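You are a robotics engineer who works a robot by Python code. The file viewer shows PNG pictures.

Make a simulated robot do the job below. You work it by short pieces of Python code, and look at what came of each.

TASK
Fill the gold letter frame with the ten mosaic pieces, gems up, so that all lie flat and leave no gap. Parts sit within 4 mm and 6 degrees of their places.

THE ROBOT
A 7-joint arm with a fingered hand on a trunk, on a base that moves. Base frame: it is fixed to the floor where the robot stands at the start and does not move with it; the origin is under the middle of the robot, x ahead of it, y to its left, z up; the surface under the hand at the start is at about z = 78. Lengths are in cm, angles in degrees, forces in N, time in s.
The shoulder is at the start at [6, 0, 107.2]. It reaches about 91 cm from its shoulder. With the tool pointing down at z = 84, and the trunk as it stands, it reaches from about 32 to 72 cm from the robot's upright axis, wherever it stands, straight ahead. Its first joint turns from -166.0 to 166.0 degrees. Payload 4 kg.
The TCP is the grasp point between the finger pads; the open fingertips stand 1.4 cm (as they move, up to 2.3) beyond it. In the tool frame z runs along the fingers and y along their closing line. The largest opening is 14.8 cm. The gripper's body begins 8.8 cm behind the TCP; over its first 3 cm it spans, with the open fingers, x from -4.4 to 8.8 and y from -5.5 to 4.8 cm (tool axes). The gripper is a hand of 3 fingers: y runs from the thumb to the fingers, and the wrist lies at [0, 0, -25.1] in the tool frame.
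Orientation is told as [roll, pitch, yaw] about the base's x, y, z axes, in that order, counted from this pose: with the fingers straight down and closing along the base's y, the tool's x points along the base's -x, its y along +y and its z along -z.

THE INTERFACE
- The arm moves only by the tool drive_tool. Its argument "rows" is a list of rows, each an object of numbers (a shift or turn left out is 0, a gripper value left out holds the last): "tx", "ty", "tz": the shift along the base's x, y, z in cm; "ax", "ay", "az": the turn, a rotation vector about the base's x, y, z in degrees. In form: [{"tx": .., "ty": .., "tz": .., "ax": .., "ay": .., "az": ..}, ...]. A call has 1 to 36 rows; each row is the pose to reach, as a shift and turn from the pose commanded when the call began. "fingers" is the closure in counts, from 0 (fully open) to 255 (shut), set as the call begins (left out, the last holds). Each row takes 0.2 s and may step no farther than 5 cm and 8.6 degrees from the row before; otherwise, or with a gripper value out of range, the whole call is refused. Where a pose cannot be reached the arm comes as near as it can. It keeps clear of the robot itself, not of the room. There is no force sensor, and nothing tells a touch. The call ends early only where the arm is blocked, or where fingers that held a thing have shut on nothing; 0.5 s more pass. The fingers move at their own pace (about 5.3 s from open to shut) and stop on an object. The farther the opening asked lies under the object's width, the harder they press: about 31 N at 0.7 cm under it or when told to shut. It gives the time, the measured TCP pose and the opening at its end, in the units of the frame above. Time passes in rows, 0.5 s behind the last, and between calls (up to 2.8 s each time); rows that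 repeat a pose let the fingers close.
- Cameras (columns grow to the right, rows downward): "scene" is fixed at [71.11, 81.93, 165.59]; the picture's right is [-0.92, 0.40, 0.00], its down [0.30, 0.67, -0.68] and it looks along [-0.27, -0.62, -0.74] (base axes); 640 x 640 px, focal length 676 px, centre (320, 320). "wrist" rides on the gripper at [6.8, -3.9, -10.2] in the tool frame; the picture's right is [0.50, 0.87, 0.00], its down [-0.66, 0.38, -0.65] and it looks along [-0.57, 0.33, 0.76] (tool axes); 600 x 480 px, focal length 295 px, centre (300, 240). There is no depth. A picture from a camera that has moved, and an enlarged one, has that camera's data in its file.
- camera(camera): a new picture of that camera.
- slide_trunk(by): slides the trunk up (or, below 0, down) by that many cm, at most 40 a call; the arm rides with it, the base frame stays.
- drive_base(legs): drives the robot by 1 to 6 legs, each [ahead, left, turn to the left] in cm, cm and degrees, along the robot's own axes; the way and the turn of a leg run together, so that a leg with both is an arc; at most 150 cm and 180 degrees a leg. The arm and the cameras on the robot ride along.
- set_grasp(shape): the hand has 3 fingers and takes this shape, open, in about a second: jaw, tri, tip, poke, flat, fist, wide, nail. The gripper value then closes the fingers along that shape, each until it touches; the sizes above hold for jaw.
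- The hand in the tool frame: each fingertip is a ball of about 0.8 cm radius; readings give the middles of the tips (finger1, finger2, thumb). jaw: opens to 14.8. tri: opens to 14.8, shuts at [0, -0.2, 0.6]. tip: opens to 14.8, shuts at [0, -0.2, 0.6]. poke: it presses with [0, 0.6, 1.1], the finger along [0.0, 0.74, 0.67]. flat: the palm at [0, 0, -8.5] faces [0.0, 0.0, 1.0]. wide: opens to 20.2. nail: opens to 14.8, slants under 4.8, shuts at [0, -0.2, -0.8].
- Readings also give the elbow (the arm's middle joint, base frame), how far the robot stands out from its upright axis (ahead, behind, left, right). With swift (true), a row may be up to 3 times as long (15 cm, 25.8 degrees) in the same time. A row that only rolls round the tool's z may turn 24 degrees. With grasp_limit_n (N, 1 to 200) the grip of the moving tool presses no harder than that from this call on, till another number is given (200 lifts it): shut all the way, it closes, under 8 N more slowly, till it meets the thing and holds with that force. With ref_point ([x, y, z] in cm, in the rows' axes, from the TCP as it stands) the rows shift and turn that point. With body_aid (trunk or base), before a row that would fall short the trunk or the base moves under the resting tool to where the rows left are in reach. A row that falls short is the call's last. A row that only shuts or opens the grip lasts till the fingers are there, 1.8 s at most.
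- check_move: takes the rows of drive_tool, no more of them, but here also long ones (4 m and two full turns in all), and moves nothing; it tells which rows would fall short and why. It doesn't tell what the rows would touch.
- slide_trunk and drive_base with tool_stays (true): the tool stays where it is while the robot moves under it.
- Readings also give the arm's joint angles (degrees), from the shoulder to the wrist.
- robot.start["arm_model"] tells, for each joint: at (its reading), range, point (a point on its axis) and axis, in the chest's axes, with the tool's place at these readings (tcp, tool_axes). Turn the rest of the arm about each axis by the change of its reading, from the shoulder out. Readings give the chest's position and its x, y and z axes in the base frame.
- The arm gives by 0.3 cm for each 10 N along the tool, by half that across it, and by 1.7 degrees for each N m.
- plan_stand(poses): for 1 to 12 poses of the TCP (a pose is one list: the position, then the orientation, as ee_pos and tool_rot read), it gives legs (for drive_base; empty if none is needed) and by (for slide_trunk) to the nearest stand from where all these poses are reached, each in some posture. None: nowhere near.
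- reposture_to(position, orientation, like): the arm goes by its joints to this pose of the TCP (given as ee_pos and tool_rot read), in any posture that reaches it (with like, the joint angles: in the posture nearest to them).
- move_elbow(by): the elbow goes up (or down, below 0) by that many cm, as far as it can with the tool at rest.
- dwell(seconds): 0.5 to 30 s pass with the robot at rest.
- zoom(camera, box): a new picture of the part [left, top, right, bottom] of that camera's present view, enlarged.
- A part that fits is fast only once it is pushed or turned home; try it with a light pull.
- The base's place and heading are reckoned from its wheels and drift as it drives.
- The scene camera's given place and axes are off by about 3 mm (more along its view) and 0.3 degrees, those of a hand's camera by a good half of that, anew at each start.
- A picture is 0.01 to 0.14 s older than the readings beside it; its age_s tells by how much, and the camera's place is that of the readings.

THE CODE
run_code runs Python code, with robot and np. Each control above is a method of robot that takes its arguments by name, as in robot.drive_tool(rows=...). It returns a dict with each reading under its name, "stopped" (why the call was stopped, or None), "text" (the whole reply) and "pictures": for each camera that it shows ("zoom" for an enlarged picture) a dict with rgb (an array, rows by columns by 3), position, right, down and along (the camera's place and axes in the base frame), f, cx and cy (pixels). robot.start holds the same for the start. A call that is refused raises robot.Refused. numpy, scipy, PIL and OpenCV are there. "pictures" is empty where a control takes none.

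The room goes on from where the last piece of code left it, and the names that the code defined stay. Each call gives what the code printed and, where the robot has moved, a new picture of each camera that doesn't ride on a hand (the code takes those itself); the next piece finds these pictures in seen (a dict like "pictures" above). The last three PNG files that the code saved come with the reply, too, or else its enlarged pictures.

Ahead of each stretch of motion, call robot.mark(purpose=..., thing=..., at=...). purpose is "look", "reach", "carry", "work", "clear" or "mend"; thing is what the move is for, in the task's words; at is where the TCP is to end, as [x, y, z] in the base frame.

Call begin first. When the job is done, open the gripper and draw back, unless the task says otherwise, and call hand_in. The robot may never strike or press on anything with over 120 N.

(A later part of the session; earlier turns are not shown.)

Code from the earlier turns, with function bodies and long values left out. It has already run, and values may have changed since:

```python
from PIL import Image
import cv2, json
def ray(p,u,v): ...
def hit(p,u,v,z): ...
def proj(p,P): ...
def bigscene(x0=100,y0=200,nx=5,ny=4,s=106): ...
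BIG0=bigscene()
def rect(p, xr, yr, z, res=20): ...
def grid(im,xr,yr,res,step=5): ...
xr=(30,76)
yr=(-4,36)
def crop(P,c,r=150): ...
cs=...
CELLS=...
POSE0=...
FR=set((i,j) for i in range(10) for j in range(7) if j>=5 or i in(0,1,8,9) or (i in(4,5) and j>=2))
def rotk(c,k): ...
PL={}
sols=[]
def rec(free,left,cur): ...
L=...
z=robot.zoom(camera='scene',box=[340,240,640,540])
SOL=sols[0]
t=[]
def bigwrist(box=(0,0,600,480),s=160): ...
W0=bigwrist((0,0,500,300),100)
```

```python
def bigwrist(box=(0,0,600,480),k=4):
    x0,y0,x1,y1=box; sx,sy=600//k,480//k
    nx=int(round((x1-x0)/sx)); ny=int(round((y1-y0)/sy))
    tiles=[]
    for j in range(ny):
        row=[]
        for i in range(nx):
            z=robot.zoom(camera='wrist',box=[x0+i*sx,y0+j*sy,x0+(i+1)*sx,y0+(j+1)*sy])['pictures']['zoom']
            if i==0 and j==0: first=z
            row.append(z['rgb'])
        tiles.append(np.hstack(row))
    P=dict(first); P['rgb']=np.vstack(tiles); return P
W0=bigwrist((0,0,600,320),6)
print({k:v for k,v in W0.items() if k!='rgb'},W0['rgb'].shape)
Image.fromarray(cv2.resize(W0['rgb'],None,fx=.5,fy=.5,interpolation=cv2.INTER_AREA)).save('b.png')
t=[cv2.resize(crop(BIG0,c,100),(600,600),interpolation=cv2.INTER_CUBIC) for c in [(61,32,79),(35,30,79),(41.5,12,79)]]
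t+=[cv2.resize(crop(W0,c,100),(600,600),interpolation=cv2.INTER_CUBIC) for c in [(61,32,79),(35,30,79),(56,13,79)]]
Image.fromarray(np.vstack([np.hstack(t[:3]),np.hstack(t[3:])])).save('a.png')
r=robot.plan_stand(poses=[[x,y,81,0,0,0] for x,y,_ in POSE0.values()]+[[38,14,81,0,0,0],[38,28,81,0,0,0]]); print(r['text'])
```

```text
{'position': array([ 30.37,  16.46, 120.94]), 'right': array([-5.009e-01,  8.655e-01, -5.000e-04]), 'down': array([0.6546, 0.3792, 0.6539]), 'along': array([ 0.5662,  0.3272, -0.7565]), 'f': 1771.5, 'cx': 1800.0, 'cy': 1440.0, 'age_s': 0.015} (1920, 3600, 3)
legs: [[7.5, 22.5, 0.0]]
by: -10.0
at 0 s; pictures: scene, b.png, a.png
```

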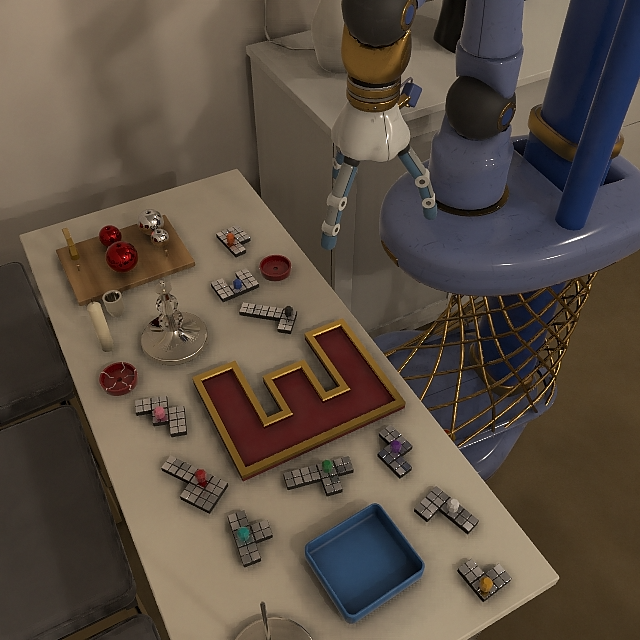

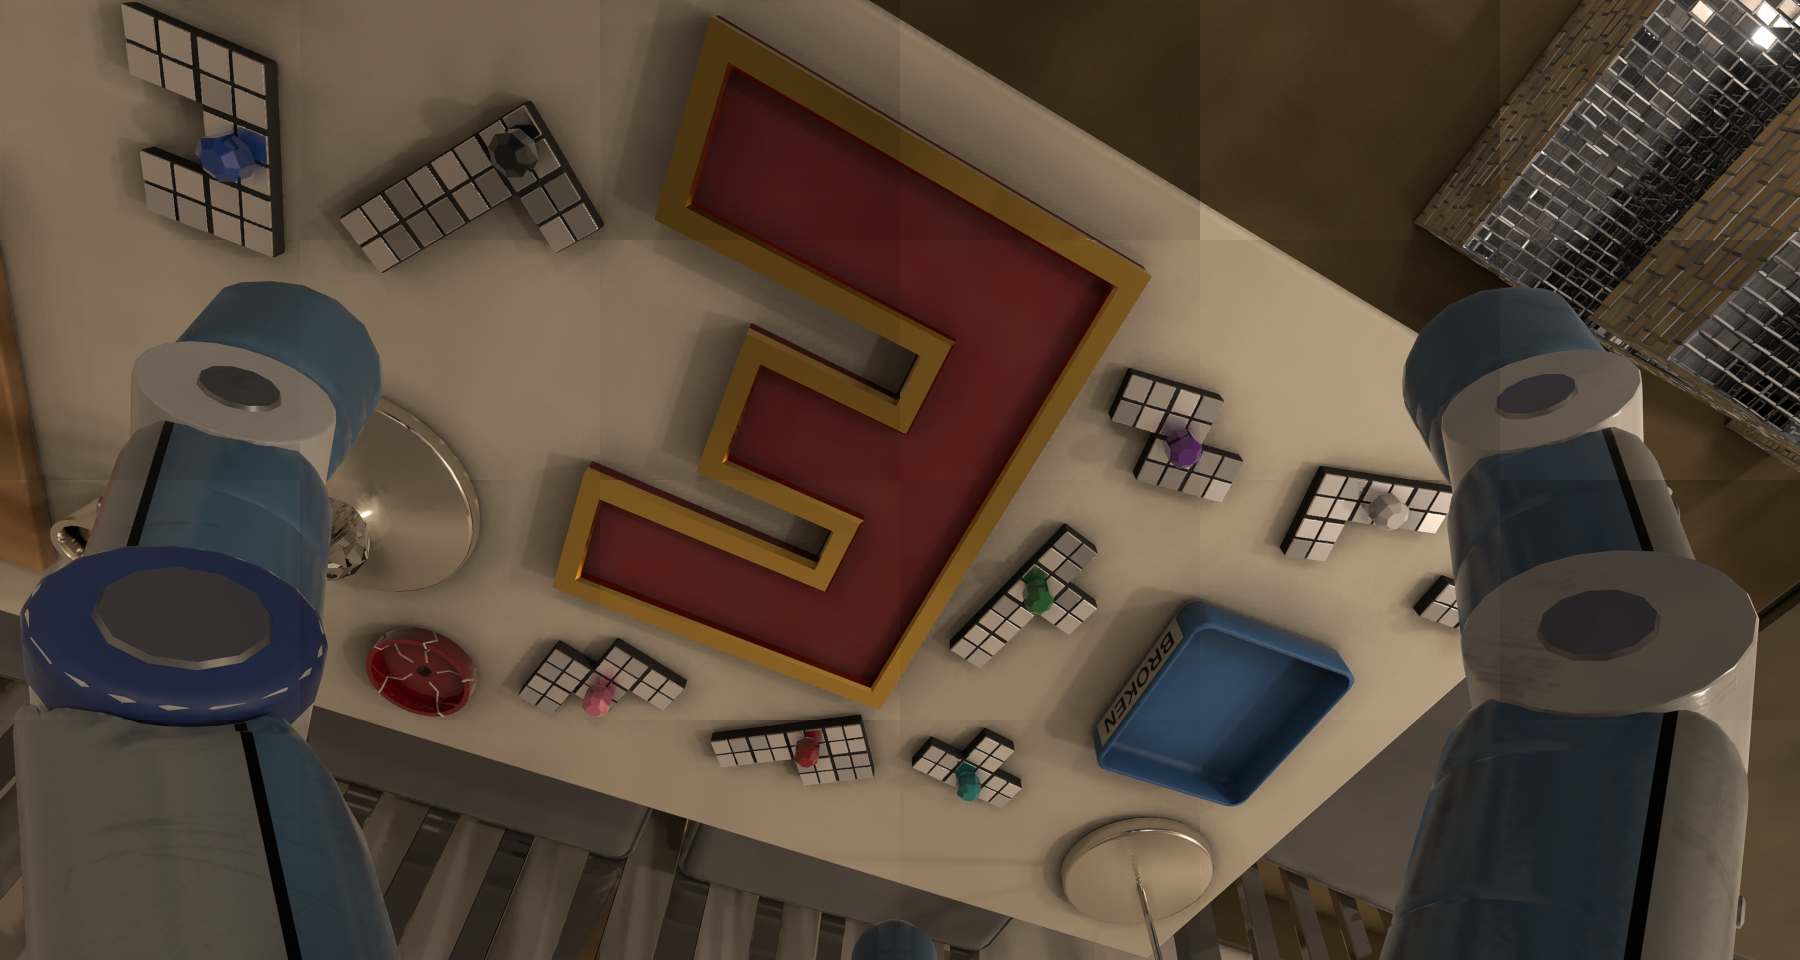

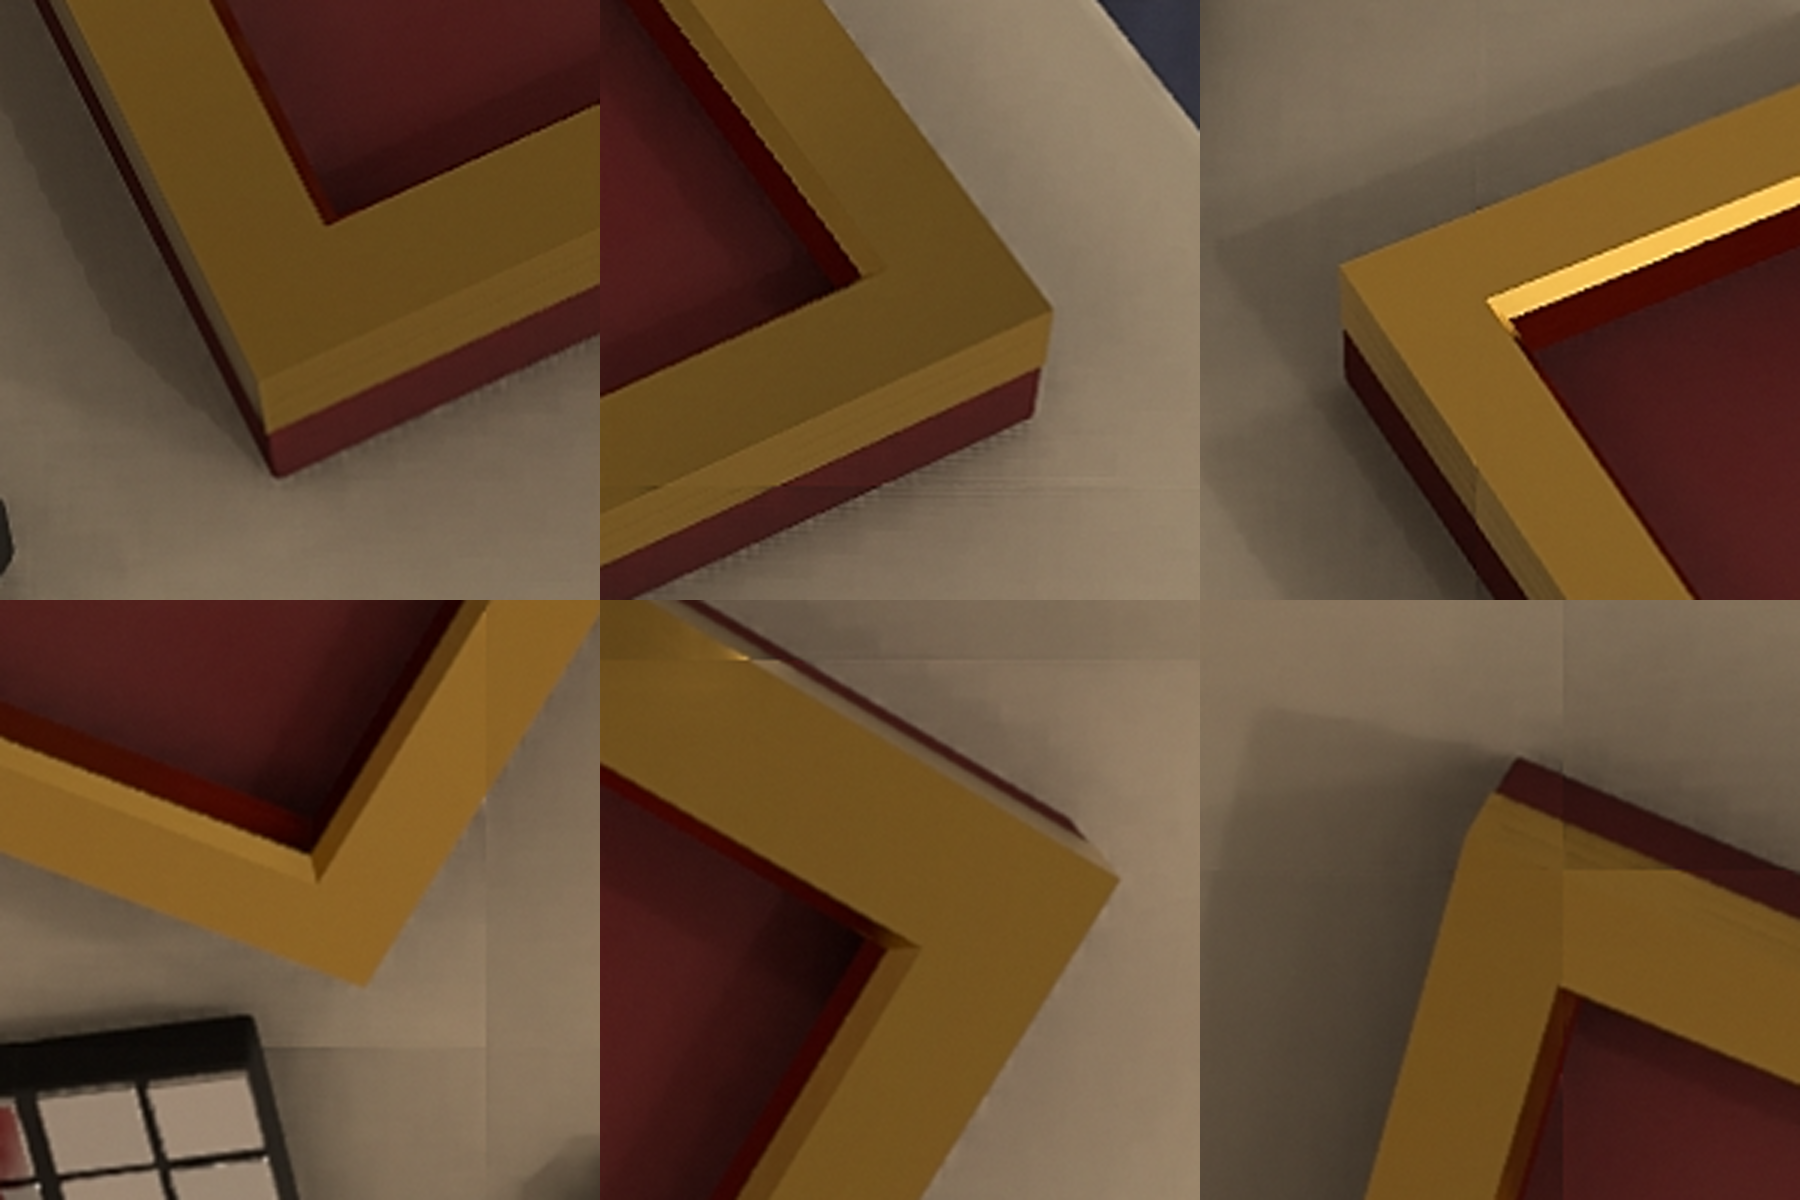

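```python
from scipy.spatial.transform import Rotation as Rot
from scipy.optimize import least_squares
from scipy.ndimage import gaussian_filter1d
GK=['c','to','th','tt','g','H','m','w','ch','cw','hr','hb']
G=dict(c=2.55,to=.6,th=.535,tt=.04,g=.075,H=.95,m=.05,w=1.3,ch=.2,cw=.2,hr=.7,hb=.6)
gi={k:i for i,k in enumerate(GK)}
def gv(G): return np.array([G[k] for k in GK])
def Rz(a): return Rot.from_euler('z',a,degrees=True).as_matrix()
def mkT(R,t):
    T=np.eye(4);T[:3,:3]=R;T[:3,3]=t;return T
def ap(T,P): return np.asarray(P)@T[:3,:3].T+T[:3,3]
inv=np.linalg.inv
def camT(p):
    R=np.stack([p['right'],p['down'],p['along']],1); U,_,V=np.linalg.svd(R); return mkT(U@V,p['position'])
def dT(v): return mkT(Rot.from_rotvec(np.radians(v[3:6])).as_matrix(),v[:3])
def pj(p,Pc): return np.stack([p['cx']+p['f']*Pc[...,0]/Pc[...,2],p['cy']+p['f']*Pc[...,1]/Pc[...,2]],-1)
DIRS=[np.array(d,float) for d in [(1,0,0),(0,1,0),(-1,0,0),(0,-1,0)]]
EZ=np.array([0,0,1.])
def mkA(**kw):
    A=np.zeros((3,len(GK)))
    for k,v in kw.items(): A[:,gi[k]]=v
    return A
# object origin: piece = gem foot on tile top; frame = centre of cell (0,0) at rim top
def piece_edges(n,cam,bottom=True):
    E=[];cs=set(CELLS[n]);g=gv(G)
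    for c in CELLS[n]:
        C=np.array([*c,0.])
        for d in DIRS:
            t=np.cross(EZ,d); outer=(c[0]+d[0],c[1]+d[1]) not in cs
            for sd in(-1,1):
                for st in(-1,1):
                    for s in(-.6,0,.6):
                        A=mkA(c=C,to=sd*d+st*t,th=d+s*t); v=cam-A@g; k=v@d/v[2]
                        if outer and sd==1 and k<.12: continue
                        if k>0: A[2,gi['tt']]=-1
                        E.append((A,t,-d,0,0))
            if outer and bottom:
                for s in np.linspace(-.33,.33,5):
                    A=mkA(c=C+.5*d+s*t,g=-d,H=-EZ); v=cam-A@g
                    if v@d/v[2]>.25: E.append((A,t,d,0,1))
    return E
def frame_edges(cam):
    E=[];g=gv(G)
    for c in FR:
        C=np.array([*c,0.])
        for d in DIRS:
            if (c[0]+d[0],c[1]+d[1]) in FR: continue
            t=np.cross(EZ,d)
            for s in(-.375,-.125,.125,.375):
                B=C+.5*d+s*t
                A=mkA(c=B,m=d,ch=-EZ); v=cam-A@g; k=v@d/v[2]
                if k>G['cw']/G['ch']: E.append((mkA(c=B,m=d,cw=d),t,d,1,3))
                else: E.append((A,t,d,1,2))
                q=C+d+np.sign(s)*t
                if (q[0],q[1]) in FR: continue
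                if k<-.03: E.append((mkA(c=B,w=d),t,-d,2,4))
                elif k>.25:
                    E.append((mkA(c=B,w=d,hr=-EZ),t,-d,1,5))
                    E.append((mkA(c=B,w=d,hr=-EZ,hb=-EZ),t,d,1,6))
    return E
CH=np.array([[.33,.34,.33],[0,1,0],[.5,.3,-1.]])
GEM=np.array([[r*np.cos(a),r*np.sin(a),z] for r,z in[(.9,0),(.9,1.25),(.55,1.75)] for a in np.radians(np.arange(8)*45+22.5)])
def match(p,Tc,n,To,R,bottom=True,mask=None,thr=5):
    Toc=inv(Tc)@To; cam=inv(Toc)[:3,3]
    E=frame_edges(cam) if n=='frame' else piece_edges(n,cam,bottom)
    A,t,sd,ch,ty=[np.array(x) for x in zip(*E)]
    P=A@gv(G); Pc=ap(Toc,P); uv=pj(p,Pc)
    tt=pj(p,ap(Toc,P+.01*t))-uv; tt/=np.linalg.norm(tt,axis=1)[:,None]
    nn=np.stack([-tt[:,1],tt[:,0]],1); s=((pj(p,ap(Toc,P+.01*sd))-uv)*nn).sum(1); nn*=np.sign(s)[:,None]
    h,w=p['rgb'].shape[:2]
    ok=(Pc[:,2]>3)&(uv[:,0]>8)&(uv[:,0]<w-8)&(uv[:,1]>8)&(uv[:,1]<h-8)
    if n!='frame' and ok.any():
        hull=cv2.convexHull(pj(p,ap(Toc,GEM)).astype(np.float32))
        ok&=np.array([cv2.pointPolygonTest(hull,(float(a),float(b)),False)<0 for a,b in uv])
    if mask is not None and ok.any(): ok&=mask(ap(To,P),Tc[:3,3])
    if ok.sum()<4: return None
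    A,uv,tt,nn,ch,ty,Pc=[x[ok] for x in(A,uv,tt,nn,ch,ty,Pc)]
    sc=p['f']/Pc[:,2]; Rp=np.maximum(R*sc,2.5); M=int(np.ceil(Rp.max()))+4
    o=np.arange(-M,M+.01,.5); prof=0
    for k in(-3,-1.5,0,1.5,3):
        q=(uv[:,None]+o[None,:,None]*nn[:,None]+k*tt[:,None]-.5).astype(np.float32)
        prof=prof+cv2.remap(p['rgb'],q[...,0],q[...,1],cv2.INTER_LINEAR,borderMode=cv2.BORDER_REPLICATE).astype(float)/5
    f=(prof*CH[ch][:,None]).sum(-1); f=np.where((ch==0)[:,None],np.minimum(f,135),f)
    gr=gaussian_filter1d(f,1.6,axis=1,order=1)*2
    g2=np.where(np.abs(o)[None]<=Rp[:,None],gr*(1-.3*(o[None]/Rp[:,None])**2),-1e3); i=g2.argmax(1); r=np.arange(len(i))
    for _ in range(2): i=i+(gr[r,i+1]>gr[r,i])*1-((gr[r,i-1]>gr[r,i])&(gr[r,i+1]<=gr[r,i]))*1
    a,b,c=gr[r,i-1],gr[r,i],gr[r,i+1]
    off=o[i]+.5*np.clip(.5*(a-c)/(a-2*b+c-1e-9),-1,1)
    lo=prof[r,np.maximum(i-4,0)]; hi=prof[r,np.minimum(i+5,len(o)-1)]
    ok=(b>thr)&(b>=a)&(b>=c)
    ok&=np.where(ty<=1,lo.mean(1)<62,True)
    gold=(hi[:,0]>1.8*hi[:,2])&(hi[:,1]>1.4*hi[:,2])&(hi[:,1]>.5*hi[:,0])
    ok&=np.where((ty>=2)&(ty<=5),gold,True)
    if ok.sum()<4: return None
    return dict(n=n,A=A[ok],q=(uv+off[:,None]*nn)[ok],nn=nn[ok],ty=ty[ok],sc=sc[ok],tot=len(ok))
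def resid(m,p,Tc,To,g): return ((pj(p,ap(inv(Tc)@To,m['A']@g))-m['q'])*m['nn']).sum(1)
def flat(x,y,a,z): return mkT(Rz(a),[x,y,z])
def fit_flat(p,Tc,n,v,z,Rs=(.4,.25,.12,.08),**kw):
    v=np.array(v,float)
    for R in Rs:
        m=match(p,Tc,n,flat(*v,z),R,**kw)
        if m is None: return None,None,None
        s=least_squares(lambda x:resid(m,p,Tc,flat(*x,z),gv(G))/m['sc'],v,loss='cauchy',f_scale=R/4); v=s.x
    return v,m,np.median(np.abs(s.fun))
POSE0['frame']=[37.6,13.4,3.9]
PS={};PW={}
for n in POSE0:
    z=79.3 if n=='frame' else 78.95
    v,m,e=fit_flat(BIG0,camT(BIG0),n,POSE0[n],z); PS[n]=v
    v2,m2,e2=fit_flat(W0,camT(W0),n,v,z,Rs=(.55,.4,.25,.12,.08)); PW[n]=v2
    print(n,v.round(2),len(m['q']),m['tot'],round(e,3),'|',None if v2 is None else (v2.round(2),len(m2['q']),m2['tot'],round(e2,3)))
```

```text
orange [ 46.53 -16.8   12.09] 180 195 0.016 | None
blue [49.43 -4.21  8.08] 207 208 0.014 | (array([49.21, -4.24,  8.15]), 73, 206, np.float64(0.038))
black [ 43.42   5.75 -35.53] 201 204 0.021 | (array([ 43.19,   6.19, -35.72]), 151, 169, np.float64(0.023))
pink [ 69.61  17.53 -11.82] 179 179 0.018 | (array([ 69.1 ,  17.74, -11.5 ]), 200, 200, np.float64(0.027))
red [ 66.98  30.5  -50.68] 259 259 0.017 | (array([ 66.58,  30.5 , -50.79]), 215, 239, np.float64(0.021))
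teal [64.35 41.18 -2.01] 131 131 0.015 | (array([64.01, 41.12, -2.18]), 153, 162, np.float64(0.023))
green [49.89 36.35 -7.05] 198 198 0.017 | (array([49.69, 36.38, -7.11]), 195, 205, np.float64(0.032))
purple [39.31 37.42 14.7 ] 158 158 0.018 | (array([39.25, 37.49, 14.66]), 159, 159, np.float64(0.031))
white [36.53 48.94 21.34] 157 157 0.02 | (array([36.52, 48.9 , 21.21]), 158, 160, np.float64(0.026))
yellow [38.44 59.96 10.6 ] 106 107 0.013 | (array([38.35, 59.76, 12.19]), 39, 120, np.float64(0.021))
frame [37.59 13.26  3.99] 365 424 0.035 | (array([37.34, 13.57,  3.76]), 202, 368, np.float64(0.031))
at 0 s; pictures: none, as the robot has not moved
```

```python
CAL=dict(scene=np.zeros(6),mount=np.zeros(6),zt=np.array([78.]),base0=np.zeros(3))
INST={n:dict(n=n,kind='frame' if n=='frame' else 'table',v=PS[n].copy()) for n in PS}
G0=dict(G)
VIEWS=[dict(p=BIG0,kind='scene',objs=list(PS),d=np.zeros(6),ep=0),dict(p=W0,kind='wrist',objs=[n for n in PS if n not in('orange','yellow')],d=np.zeros(6),ep=0)]
def viewT(V,cal=None,d=None):
    cal=cal or CAL; d=V['d'] if d is None else d
    if 'T0' not in V: V['T0']=camT(V['p'])
    if V['kind']=='scene': return V['T0']@dT(cal['scene'])
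    T=V['T0']@dT(d)@dT(cal['mount'])
    if V['ep']==0: T=flat(*cal['base0'],0)@T
    return T
def instT(I,v=None,g=None,zt=None):
    v=I['v'] if v is None else v; g=gv(G) if g is None else g; zt=CAL['zt'][0] if zt is None else zt
    if I['kind']=='free': return mkT(Rot.from_rotvec(np.radians([v[4],v[5],0])).as_matrix()@Rz(v[2]),[v[0],v[1],v[3]])
    z=zt+{'table':g[gi['H']],'frame':g[gi['hb']]+g[gi['hr']],'seated':g[gi['hb']]+g[gi['H']]}[I['kind']]
    return flat(*v,z)
MOVED=False
def rematch(R,views=None):
    for V in (views or VIEWS):
        V['m']={}
        for k in V['objs']:
            I=INST[k]; m=match(V['p'],viewT(V),I['n'],instT(I),R,bottom=I['kind']=='table',mask=V.get('mask'))
            if m is not None and len(m['q'])>=15: V['m'][k]=m
def bundle(fs=1.0,verbose=True):
    bl={};x0=[];pm=[];ps=[]
    def add(k,v,mean,sig):
        bl[k]=slice(len(x0),len(x0)+len(v));x0.extend(v);pm.extend(np.broadcast_to(mean,len(v)));ps.extend(np.broadcast_to(sig,len(v)))
    add('scene',CAL['scene'],0,[1,1,1,.6,.6,.6] if MOVED else [.3,.3,.5,.3,.3,.3]);add('mount',CAL['mount'],0,.17);add('zt',CAL['zt'],78,.5);add('base0',CAL['base0'],0,1 if MOVED else .001)
    add('g',gv(G),gv(G0),.1)
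    for k,I in INST.items(): add(('i',k),I['v'],I['v'],10)
    for j,V in enumerate(VIEWS):
        if V['kind']=='wrist': add(('v',j),V['d'],0,[.03,.03,.03,.06,.06,.06])
    x=np.array(x0,float);pm=np.array(pm);ps=np.array(ps)
    def rr(x,j,k):
        V=VIEWS[j];cal={c:x[bl[c]] for c in CAL};g=x[bl['g']]
        return resid(V['m'][k],V['p'],viewT(V,cal,x[bl[('v',j)]] if V['kind']=='wrist' else None),instT(INST[k],x[bl[('i',k)]],g,cal['zt'][0]),g)
    for it in range(5):
        Hh=np.diag(1/ps**2);b=(x-pm)/ps**2;allr=[]
        for j,V in enumerate(VIEWS):
            for k,m in V['m'].items():
                ks=['zt','g',('i',k)]+(['scene'] if V['kind']=='scene' else ['mount',('v',j)]+(['base0'] if V['ep']==0 else []))
                idx=np.concatenate([np.arange(bl[q].start,bl[q].stop) for q in ks]); r=rr(x,j,k);J=np.zeros((len(r),len(idx)))
                for c,i in enumerate(idx):
                    y=x.copy();y[i]+=1e-4;J[:,c]=(rr(y,j,k)-r)/1e-4
                sg=fs*np.hypot(.5,.008*m['sc']); w=1/(1+(r/sg)**2)/sg**2/6
                Hh[np.ix_(idx,idx)]+=J.T@(J*w[:,None]);b[idx]+=J.T@(w*r);allr.append(r/m['sc'])
        x=x-np.linalg.solve(Hh,b)
    sd=np.sqrt(np.diag(inv(Hh)))
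    for c in CAL: CAL[c]=x[bl[c]].copy()
    G.update(zip(GK,x[bl['g']]))
    for k,I in INST.items(): I['v']=x[bl[('i',k)]].copy();I['sd']=sd[bl[('i',k)]]
    for j,V in enumerate(VIEWS):
        if V['kind']=='wrist': V['d']=x[bl[('v',j)]].copy()
    if verbose:
        print('med',np.median(np.abs(np.concatenate(allr))).round(4))
        for c in CAL: print(c,CAL[c].round(3),'+-',sd[bl[c]].round(3))
        print({k:round(float(v),3) for k,v in G.items()})
np.set_printoptions(suppress=True,linewidth=160)
VIEWS[0]['m']={n:match(BIG0,camT(BIG0),n,instT(INST[n]),.08) for n in PS}
VIEWS[1]['m']={n:match(W0,camT(W0),n,instT(INST[n],PW[n]),.08) for n in VIEWS[1]['objs'] if n not in('blue','frame')}
bundle(3,False)
for R,fs in[(.2,3),(.12,1.5),(.08,1)]:
    rematch(R);bundle(fs,R<.1)
for k,I in INST.items(): print(k,I['v'].round(2),I['sd'].round(2),[(len(V['m'][k]['q']),V['m'][k]['tot']) for V in VIEWS if k in V['m']])
def overlay(V,c,r,out=900,items=None):
    p=V['p'];Tc=viewT(V);u,v=pj(p,ap(inv(Tc),np.array(c,float))).astype(int);s=out/(2*r)
    im=cv2.warpAffine(p['rgb'],np.array([[s,0,-(u-r)*s+.5*s-.5],[0,s,-(v-r)*s+.5*s-.5]]),(out,out),flags=cv2.INTER_CUBIC)
    for m,To in (items if items is not None else [(m,instT(INST[k])) for k,m in V['m'].items()]):
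        for a in pj(p,ap(inv(Tc)@To,m['A']@gv(G))):
            cv2.circle(im,(int((a[0]-u+r)*s),int((a[1]-v+r)*s)),1,(0,255,0),-1)
    return im
Image.fromarray(np.hstack([overlay(VIEWS[0],[43,32,79],350),overlay(VIEWS[1],[43,32,79],350)])).save('a.png')
```

```text
med 0.0068
scene [-0.025  0.246  0.36  -0.06   0.12   0.102] +- [0.205 0.172 0.421 0.016 0.092 0.1  ]
mount [-0.011  0.054 -0.106  0.006  0.021 -0.054] +- [0.156 0.159 0.151 0.06  0.097 0.107]
zt [77.729] +- [0.255]
base0 [-0. -0.  0.] +- [0.001 0.001 0.001]
{'c': 2.517, 'to': 0.607, 'th': 0.536, 'tt': 0.028, 'g': 0.073, 'H': 0.938, 'm': 0.07, 'w': 1.219, 'ch': 0.254, 'cw': 0.2, 'hr': 0.774, 'hb': 0.745}
orange [ 46.34 -16.41  11.89] [0.2  0.26 0.2 ] [(175, 195)]
blue [49.27 -3.89  7.85] [0.18 0.21 0.15] [(207, 208), (210, 210)]
black [ 43.32   6.06 -35.71] [0.17 0.18 0.15] [(201, 204), (168, 168)]
pink [ 69.44  17.73 -11.88] [0.22 0.17 0.15] [(178, 178), (200, 200)]
red [ 66.86  30.68 -50.87] [0.21 0.17 0.14] [(257, 257), (237, 240)]
teal [64.25 41.32 -2.18] [0.2  0.19 0.17] [(131, 131), (156, 162)]
green [49.84 36.55 -7.15] [0.16 0.17 0.15] [(199, 199), (201, 203)]
purple [39.28 37.64 14.59] [0.15 0.17 0.16] [(158, 158), (159, 159)]
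white [36.54 49.13 21.3 ] [0.16 0.2  0.16] [(157, 157), (158, 159)]
yellow [38.45 60.11 10.42] [0.16 0.23 0.21] [(106, 106)]
frame [37.66 13.82  3.84] [0.16 0.17 0.13] [(418, 424), (355, 368)]
at 0 s; pictures: a.png
```

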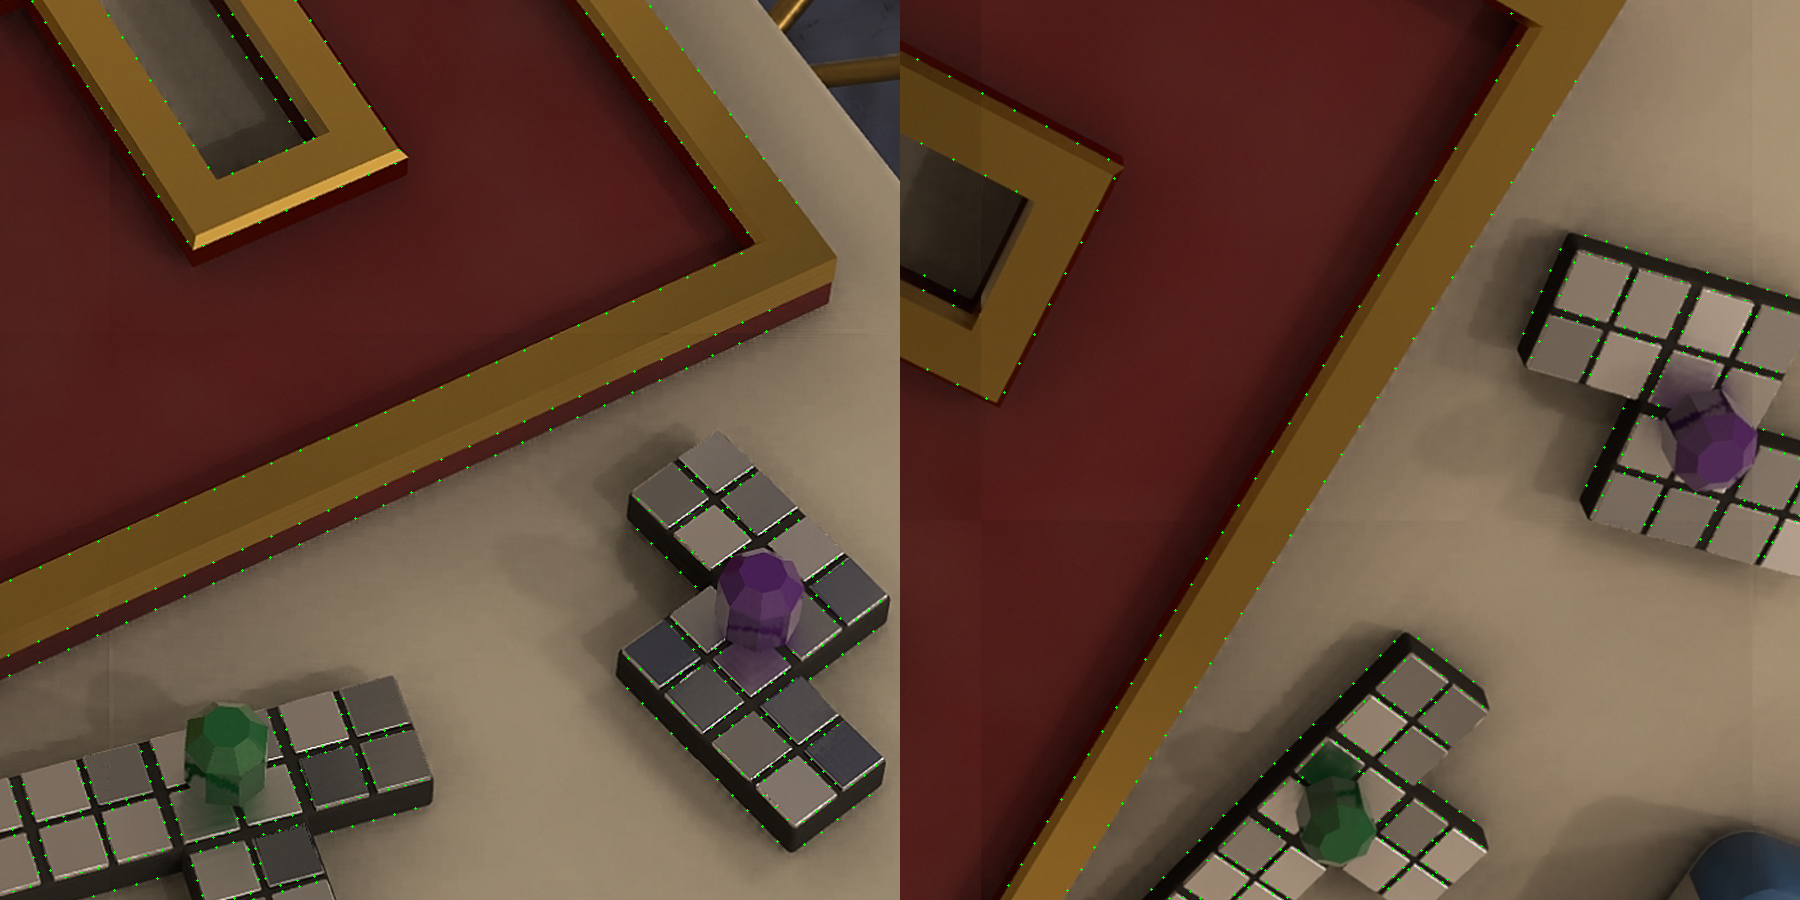

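```python
def gemwire(V,k,r=.82,h1=1.15,r2=.45,h2=1.6,out=450,rad=60):
    p=V['p'];Tc=viewT(V);To=instT(INST[k]);c=ap(To,[0,0,.8]);im=overlay(V,c,rad,out,items=[])
    u=pj(p,ap(inv(Tc),c)).astype(int);s=out/(2*rad)
    for rr_,z in[(r,0),(r,h1),(r2,h2)]:
        for a in np.radians(np.arange(8)*45+22.5):
            q=(pj(p,ap(inv(Tc)@To,np.array([rr_*np.cos(a),rr_*np.sin(a),z])))-u+rad)*s
            cv2.circle(im,(int(q[0]),int(q[1])),2,(255,255,0) if z==h1 else (0,255,255),-1)
    return im
Image.fromarray(np.vstack([np.hstack([gemwire(VIEWS[0],k) for k in['orange','pink','purple','yellow']]),np.hstack([gemwire(VIEWS[1],k,rad=70) for k in['blue','pink','purple','white']])])).save('a.png')
AM=robot.start['arm_model'];Q0=np.array(AM['at']);RNG=np.array(AM['range'])
print(robot.start['joint angles'])
def fk(q):
    T=np.eye(4);pts=[]
    for i in range(7):
        a=np.array(AM['axis'][i]);a/=np.linalg.norm(a);c=np.array(AM['point'][i]);pts.append(ap(T,c))
        R=Rot.from_rotvec(np.radians(q[i]-Q0[i])*a).as_matrix();T=T@mkT(R,c-R@c)
    return T@mkT(np.array(AM['tool_axes']).T,AM['tcp']),pts
RD=np.diag([-1.,1,-1])
def ik(pos,yaw,chest,q=Q0):
    def f(x):
        T,_=fk(x);return np.r_[T[:3,3]+chest-pos,50*Rot.from_matrix(T[:3,:3]@(Rz(yaw)@RD).T).as_rotvec(),.01*(x[2]-0)]
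    s=least_squares(f,q,bounds=(RNG[:,0],RNG[:,1]));return s.x.round(0),np.linalg.norm(s.fun[:6]).round(2)
def target(n,F=None):
    k,o,_=SOL[n];F=instT(INST['frame']) if F is None else F
    return F@flat(o[0]*G['c'],o[1]*G['c'],90*k,-G['hr']+G['H'])
def yawof(T): return np.degrees(np.arctan2(T[1,0],T[0,0]))
def wrap(a): return (a+180)%360-180
for n in CELLS:
    A=instT(INST[n]);B=target(n)
    print(n,A[:3,3].round(1),B[:3,3].round(1),round(wrap(yawof(B)-yawof(A))),ik(A[:3,3]+[0,0,2],0,np.array([0,22,107.])),ik(B[:3,3]+[0,0,2],0,np.array([0,22,107.])))
```

```text
[-20.9, 2.5, 12.5, 102.3, -0.5, 75.3, -56.4]
orange [ 46.3 -16.4  78.7] [49.7 22.2 79.4] -8 (array([  44.,   53.,   -0.,   79.,   -0.,   49., -134.]), np.float64(0.0)) (array([ -0.,  37.,   0., 110.,  -0.,  33., -90.]), np.float64(0.0))
blue [49.3 -3.9 78.7] [56.7 30.2 79.4] -4 (array([  31.,   46.,   -0.,   94.,   -0.,   41., -121.]), np.float64(0.0)) (array([ -9.,  46.,   0.,  91.,  -0.,  43., -81.]), np.float64(0.0))
black [43.3  6.1 78.7] [51.7 29.9 79.4] -140 (array([  23.,   35.,   -0.,  117.,   -0.,   28., -113.]), np.float64(0.0)) (array([-10.,  40.,   0., 104.,  -0.,  36., -80.]), np.float64(0.0))
pink [69.4 17.7 78.7] [39.5 24.  79.4] -74 (array([  4.,  69.,  -0.,  46.,  -0.,  65., -94.]), np.float64(0.0)) (array([ -3.,  27.,   0., 132.,  -0.,  21., -86.]), np.float64(0.0))
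red [66.9 30.7 78.7] [60.1 17.8 79.4] 145 (array([ -8.,  63.,   0.,  57.,  -0.,  60., -82.]), np.float64(0.0)) (array([  4.,  50.,  -0.,  83.,  -0.,  47., -94.]), np.float64(0.0))
teal [64.3 41.3 78.7] [46.9 27.1 79.4] 96 (array([-18.,  63.,   0.,  57.,  -0.,  59., -72.]), np.float64(0.0)) (array([ -7.,  34.,   0., 116.,  -0.,  30., -83.]), np.float64(0.0))
green [49.8 36.5 78.7] [57.1 25.2 79.4] -79 (array([-18.,  41.,   0., 104.,  -0.,  35., -72.]), np.float64(0.0)) (array([ -4.,  46.,   0.,  92.,  -0.,  42., -86.]), np.float64(0.0))
purple [39.3 37.6 78.7] [38.6 18.9 79.4] -11 (array([-25.,  31.,   0., 125.,  -0.,  24., -65.]), np.float64(0.0)) (array([  5.,  26.,  -0., 134.,  -0.,  20., -95.]), np.float64(0.0))
white [36.5 49.1 78.7] [39.2 29.1 79.4] -107 (array([-42.,  35.,   0., 117.,  -0.,  28., -48.]), np.float64(0.0)) (array([-12.,  27.,   0., 131.,  -0.,  21., -78.]), np.float64(0.0))
yellow [38.5 60.1 78.7] [40.2 14.  79.4] -97 (array([-50.,  45.,   0.,  95.,  -0.,  40., -40.]), np.float64(0.0)) (array([  13.,   28.,   -0.,  129.,   -0.,   23., -103.]), np.float64(0.0))
at 0 s; pictures: a.png
```

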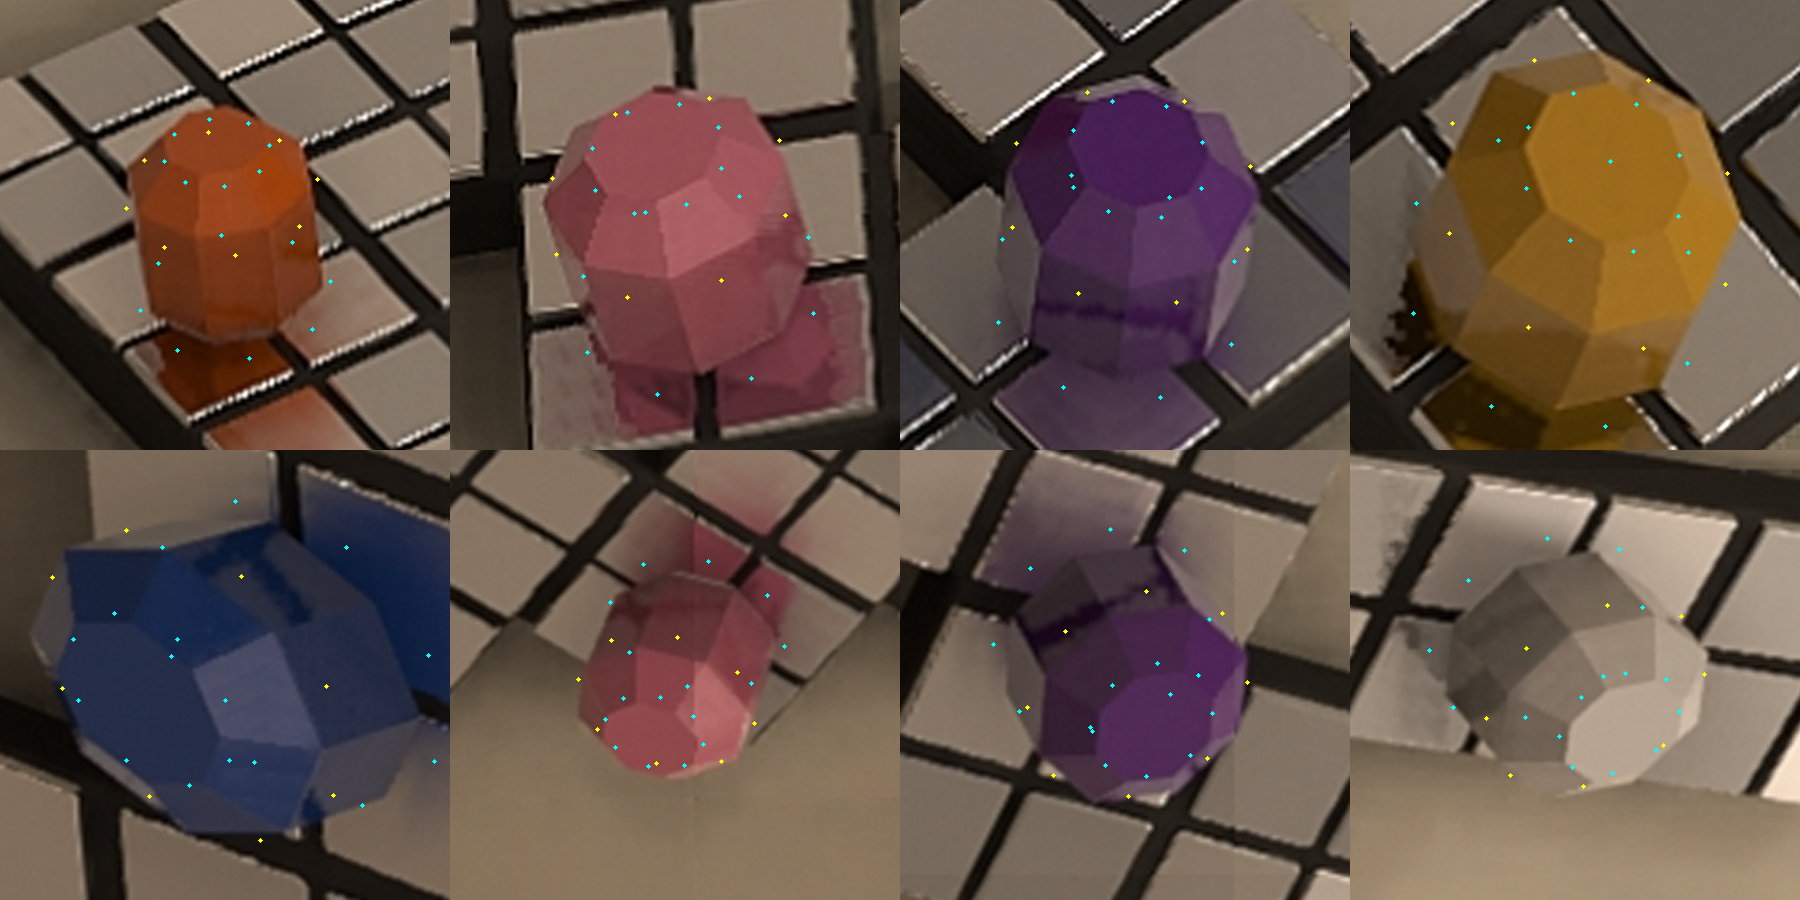

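```python
GEM=np.array([[r*np.cos(a),r*np.sin(a),z] for r,z in[(.88,0),(.9,1.4),(.55,1.85)] for a in np.radians(np.arange(8)*45)])
robot.mark(purpose='reach',thing='mosaic piece with the yellow gem',at=[38.5,60.1,80.8])
LAST=robot.drive_base(legs=[[0,22,0]]);print(LAST['text'])
W1=bigwrist((0,0,600,320),6)
Image.fromarray(cv2.resize(W1['rgb'],None,fx=.4,fy=.4,interpolation=cv2.INTER_AREA)).save('b.png')
```

```text
t: 2.3
ee_pos: [37.23, 42.24, 110.87]
tool_rot: [0.0, 0.0, 0.0]
width: 14.8
shape: jaw
fingertips: [[7.11, 4.09, 0.57], [-7.09, 4.18, 0.65], [-0.04, -8.12, 0.59]]
joint angles: [-20.9, 2.5, 12.5, 102.3, -0.6, 75.3, -56.4]
elbow: [10.13, 24.32, 140.35]
trunk travel left (down, up): [-50.7, 8.3]
robot x, y, heading: [-0.08, 22.28, -0.1]
stands out: [45.5, 28.5, 33.5, 30.0]
chest position: [-0.07, 22.07, 107.25]
chest axes: [[1.0, -0.0013, 0.0], [0.0013, 1.0, -0.0004], [0.0, 0.0004, 1.0]]
at 2 s; pictures: scene, b.png
```

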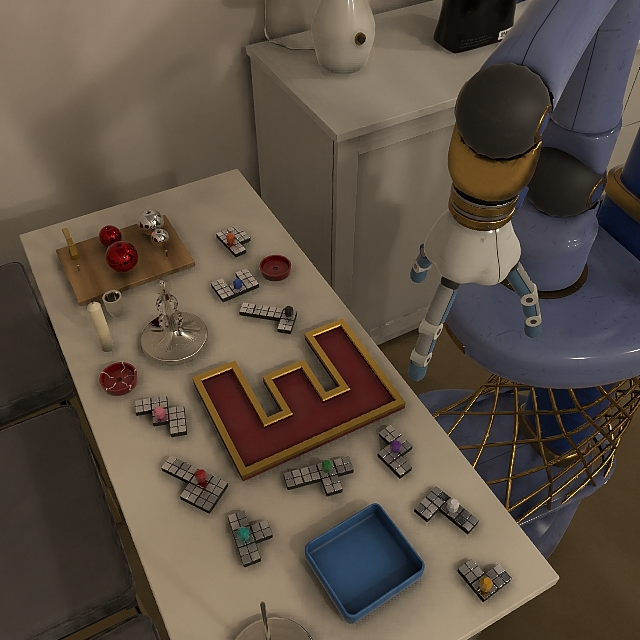

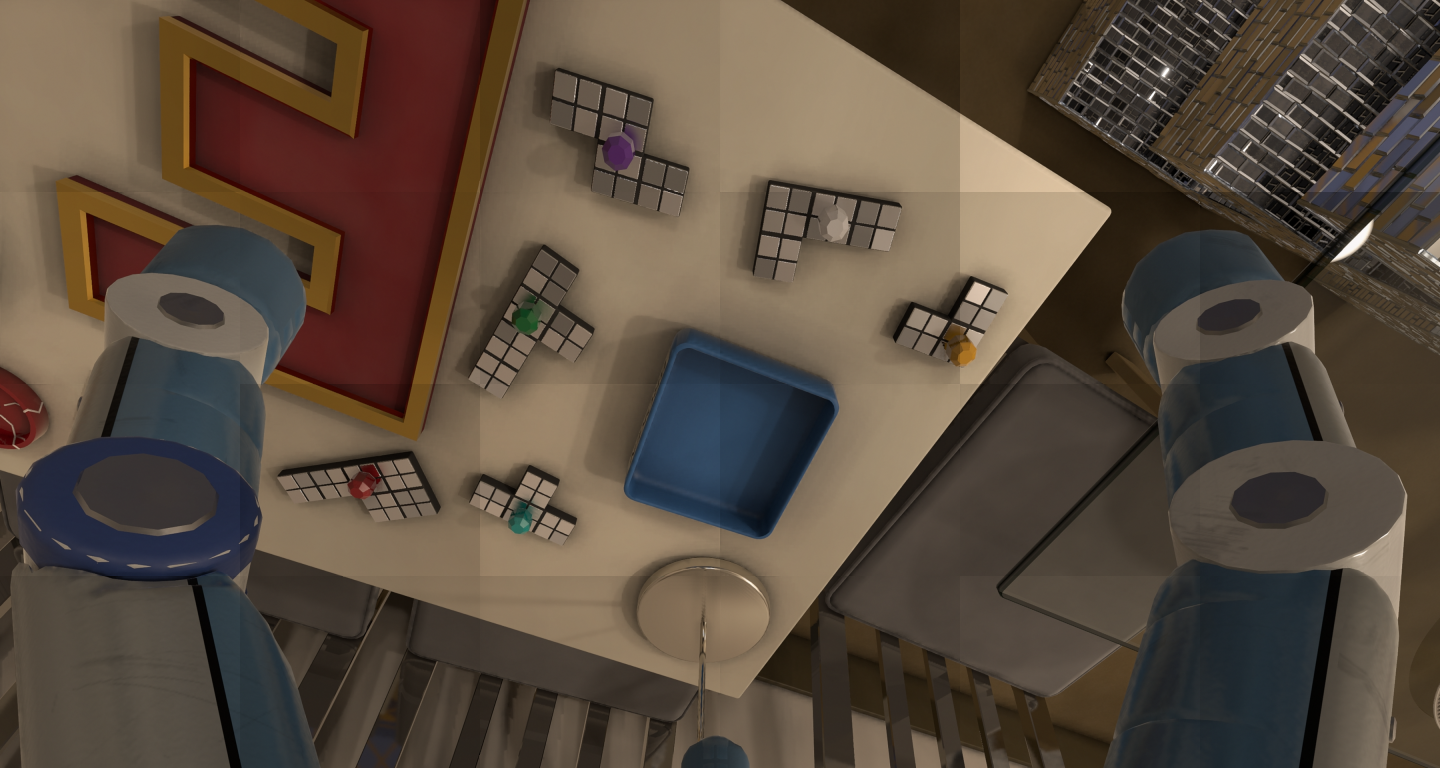

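```python
MOVED=True
V=dict(p=W1,kind='wrist',objs=['purple','white','yellow','green','teal','red','frame'],d=np.zeros(6),ep=1,m={})
for k in V['objs']:
    z=instT(INST[k])[2,3]
    v,m,e=fit_flat(W1,viewT(V),k,INST[k]['v'],z,Rs=(.55,.4,.25,.12,.08));print(k,(v-INST[k]['v']).round(2),len(m['q']),m['tot'],round(e,3));V['m'][k]=m
VIEWS.append(V)
bundle(3,False);rematch(.1);bundle(1)
for k,I in INST.items(): print(k,I['v'].round(2),I['sd'].round(2))
def toolT(r): return mkT(Rot.from_euler('xyz',r['tool_rot'],degrees=True).as_matrix()@RD,r['ee_pos'])
CMD=toolT(LAST);YAW=0.0
def smooth(s): return s*s*(3-2*s)
def rows_of(Ts,C):
    rows=[]
    for T in Ts:
        d=T[:3,3]-C[:3,3];a=np.degrees(Rot.from_matrix(T[:3,:3]@C[:3,:3].T).as_rotvec())
        rows.append(dict(zip(['tx','ty','tz','ax','ay','az'],[round(float(x),4) for x in np.r_[d,a]])))
    return rows
def arc(A,B,up0=0,up1=0,vmax=3.6,wmax=7.8,nmin=3):
    # cubic Bezier, leaving and arriving vertically
    p0,p3=A[:3,3],B[:3,3];p1=p0+up0*EZ if up0 else p0+(p3-p0)/3;p2=p3+up1*EZ if up1 else p3-(p3-p0)/3
    u=np.linspace(0,1,400)[:,None];P=(1-u)**3*p0+3*u*(1-u)**2*p1+3*u*u*(1-u)*p2+u**3*p3
    S=np.r_[0,np.cumsum(np.linalg.norm(np.diff(P,axis=0),axis=1))]+np.arange(400)*1e-9
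    rv=Rot.from_matrix(B[:3,:3]@A[:3,:3].T).as_rotvec();ang=np.degrees(np.linalg.norm(rv))
    for n in range(nmin,60):
        v=np.minimum(np.minimum(np.arange(n)+.6,n-np.arange(n)-.6)/3.,1);s=np.cumsum(v)/v.sum();ds=np.diff(np.r_[0,s]).max()
        if ds*S[-1]<=vmax and ds*ang<=wmax: break
    return [mkT(Rot.from_rotvec(rv*a).as_matrix()@A[:3,:3],[np.interp(a*S[-1],S,P[:,i]) for i in range(3)]) for a in s]
def go(Ts,**kw):
    global CMD,LAST
    LAST=robot.drive_tool(rows=rows_of(Ts,CMD),**kw);CMD=Ts[-1].copy()
    print('t',LAST['t'],'pos',LAST['ee_pos'],'err',(np.array(LAST['ee_pos'])-CMD[:3,3]).round(2),'rot',LAST['tool_rot'],'w',LAST['width'],'q',LAST['joint angles'],'stop',LAST['stopped'])
    if LAST['stopped']: print(LAST['text']); raise RuntimeError('stopped')
    return LAST
def tool(pos,yaw): return mkT(Rz(yaw)@RD,pos)
A=instT(INST['yellow']);yw=yawof(A)+7.5+30
Ts=arc(CMD,tool(A[:3,3]+[0,0,5.5],yw),0,8,vmax=2.6)
print(len(Ts),robot.check_move(rows=rows_of(Ts,CMD))['text'])
```

```text
purple [ 0.01 -0.09 -0.1 ] 131 131 0.006
white [ 0.03 -0.09 -0.11] 129 129 0.006
yellow [ 0.06 -0.09 -0.18] 110 110 0.006
green [ 0.01 -0.12 -0.12] 166 166 0.007
teal [ 0.01 -0.14 -0.15] 147 147 0.006
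red [-0.03 -0.14 -0.13] 250 250 0.007
frame [-0.04 -0.06 -0.09] 203 269 0.009
med 0.0069
scene [-0.19   0.193  0.641 -0.065  0.206  0.199] +- [0.289 0.186 0.627 0.015 0.117 0.125]
mount [ 0.009  0.032 -0.032  0.005 -0.019 -0.058] +- [0.167 0.164 0.165 0.045 0.11  0.125]
zt [77.756] +- [0.373]
base0 [-0.039  0.003 -0.103] +- [0.088 0.198 0.085]
{'c': 2.512, 'to': 0.605, 'th': 0.537, 'tt': 0.024, 'g': 0.073, 'H': 0.932, 'm': 0.074, 'w': 1.214, 'ch': 0.266, 'cw': 0.2, 'hr': 0.773, 'hb': 0.743}
orange [ 46.24 -16.39  11.75] [0.27 0.51 0.22]
blue [49.2  -3.91  7.72] [0.26 0.41 0.18]
black [ 43.28   6.03 -35.84] [0.22 0.33 0.18]
pink [ 69.37  17.61 -12.01] [0.37 0.28 0.18]
red [ 66.82  30.54 -51.  ] [0.34 0.21 0.18]
teal [64.24 41.16 -2.32] [0.32 0.2  0.19]
green [49.85 36.43 -7.28] [0.23 0.18 0.18]
purple [39.31 37.54 14.46] [0.18 0.17 0.18]
white [36.61 49.01 21.17] [0.18 0.19 0.18]
yellow [38.54 59.96 10.26] [0.19 0.24 0.2 ]
frame [37.65 13.78  3.71] [0.19 0.28 0.17]
16 every row is in reach
fingertips at the last pose, as now bent (base frame): [[30.7, 57.5, 83.6], [40.3, 68.0, 83.6], [44.6, 54.5, 83.6]]
at 2 s; pictures: scene
```

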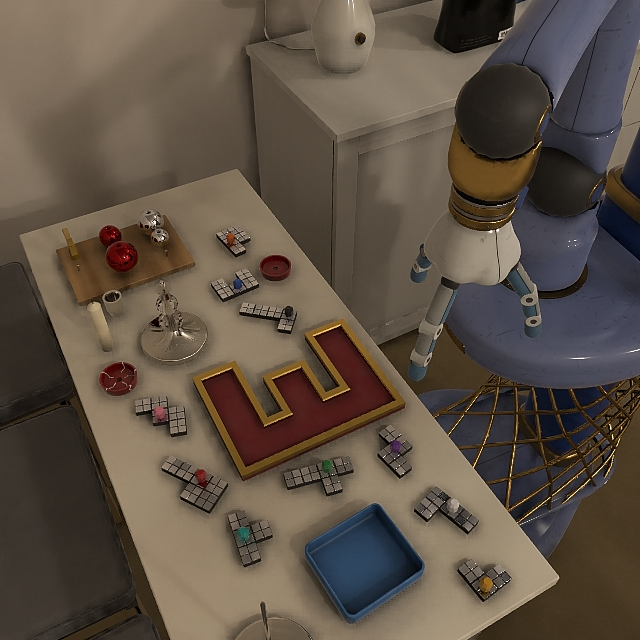

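```python
robot.mark(purpose='reach',thing='mosaic piece with the yellow gem',at=[38.5,60.0,80.8])
Ts=arc(CMD,tool(A[:3,3]+[0,0,5.5],yw),0,8,vmax=2.2)
go(Ts,fingers=195);print(LAST['text'])
W2=bigwrist((0,0,600,480),3)
Image.fromarray(cv2.resize(W2['rgb'],None,fx=.7,fy=.7,interpolation=cv2.INTER_AREA)).save('b.png')
def szoom(c,s=106):
    u,v=proj(robot.start['pictures']['scene'],c);u=int(np.clip(u-s/2,0,640-s));v=int(np.clip(v-s/2,0,640-s))
    return robot.zoom(camera='scene',box=[u,v,u+s,v+s])['pictures']['zoom']
S2=szoom(CMD[:3,3],130);Image.fromarray(S2['rgb']).save('a.png')
```

```text
t 6.2 pos [38.43, 59.97, 84.11] err [-0.11  0.01 -0.08] rot [-0.2, 0.2, 47.4] w 3.33 q [-35.1, 43.2, 20.2, 94.7, -19.5, 45.8, -73.6] stop None
t: 6.2
ee_pos: [38.43, 59.97, 84.11]
tool_rot: [-0.2, 0.2, 47.4]
width: 3.33
shape: jaw
fingertips: [[2.18, 1.13, 0.66], [-2.23, 1.36, 0.61], [0.0, -2.51, 0.64]]
joint angles: [-35.1, 43.2, 20.2, 94.7, -19.5, 45.8, -73.6]
elbow: [26.19, 37.67, 129.19]
joints allow a turn about the tool's z of: [300.0, -130.0]
trunk travel left (down, up): [-50.7, 8.3]
robot x, y, heading: [-0.08, 22.24, -0.1]
stands out: [44.1, 28.5, 44.6, 30.0]
chest position: [-0.0, 22.02, 107.06]
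chest axes: [[1.0, -0.0013, -0.0001], [0.0013, 1.0, -0.0001], [0.0001, 0.0001, 1.0]]
at 6 s; pictures: scene, b.png, a.png
```

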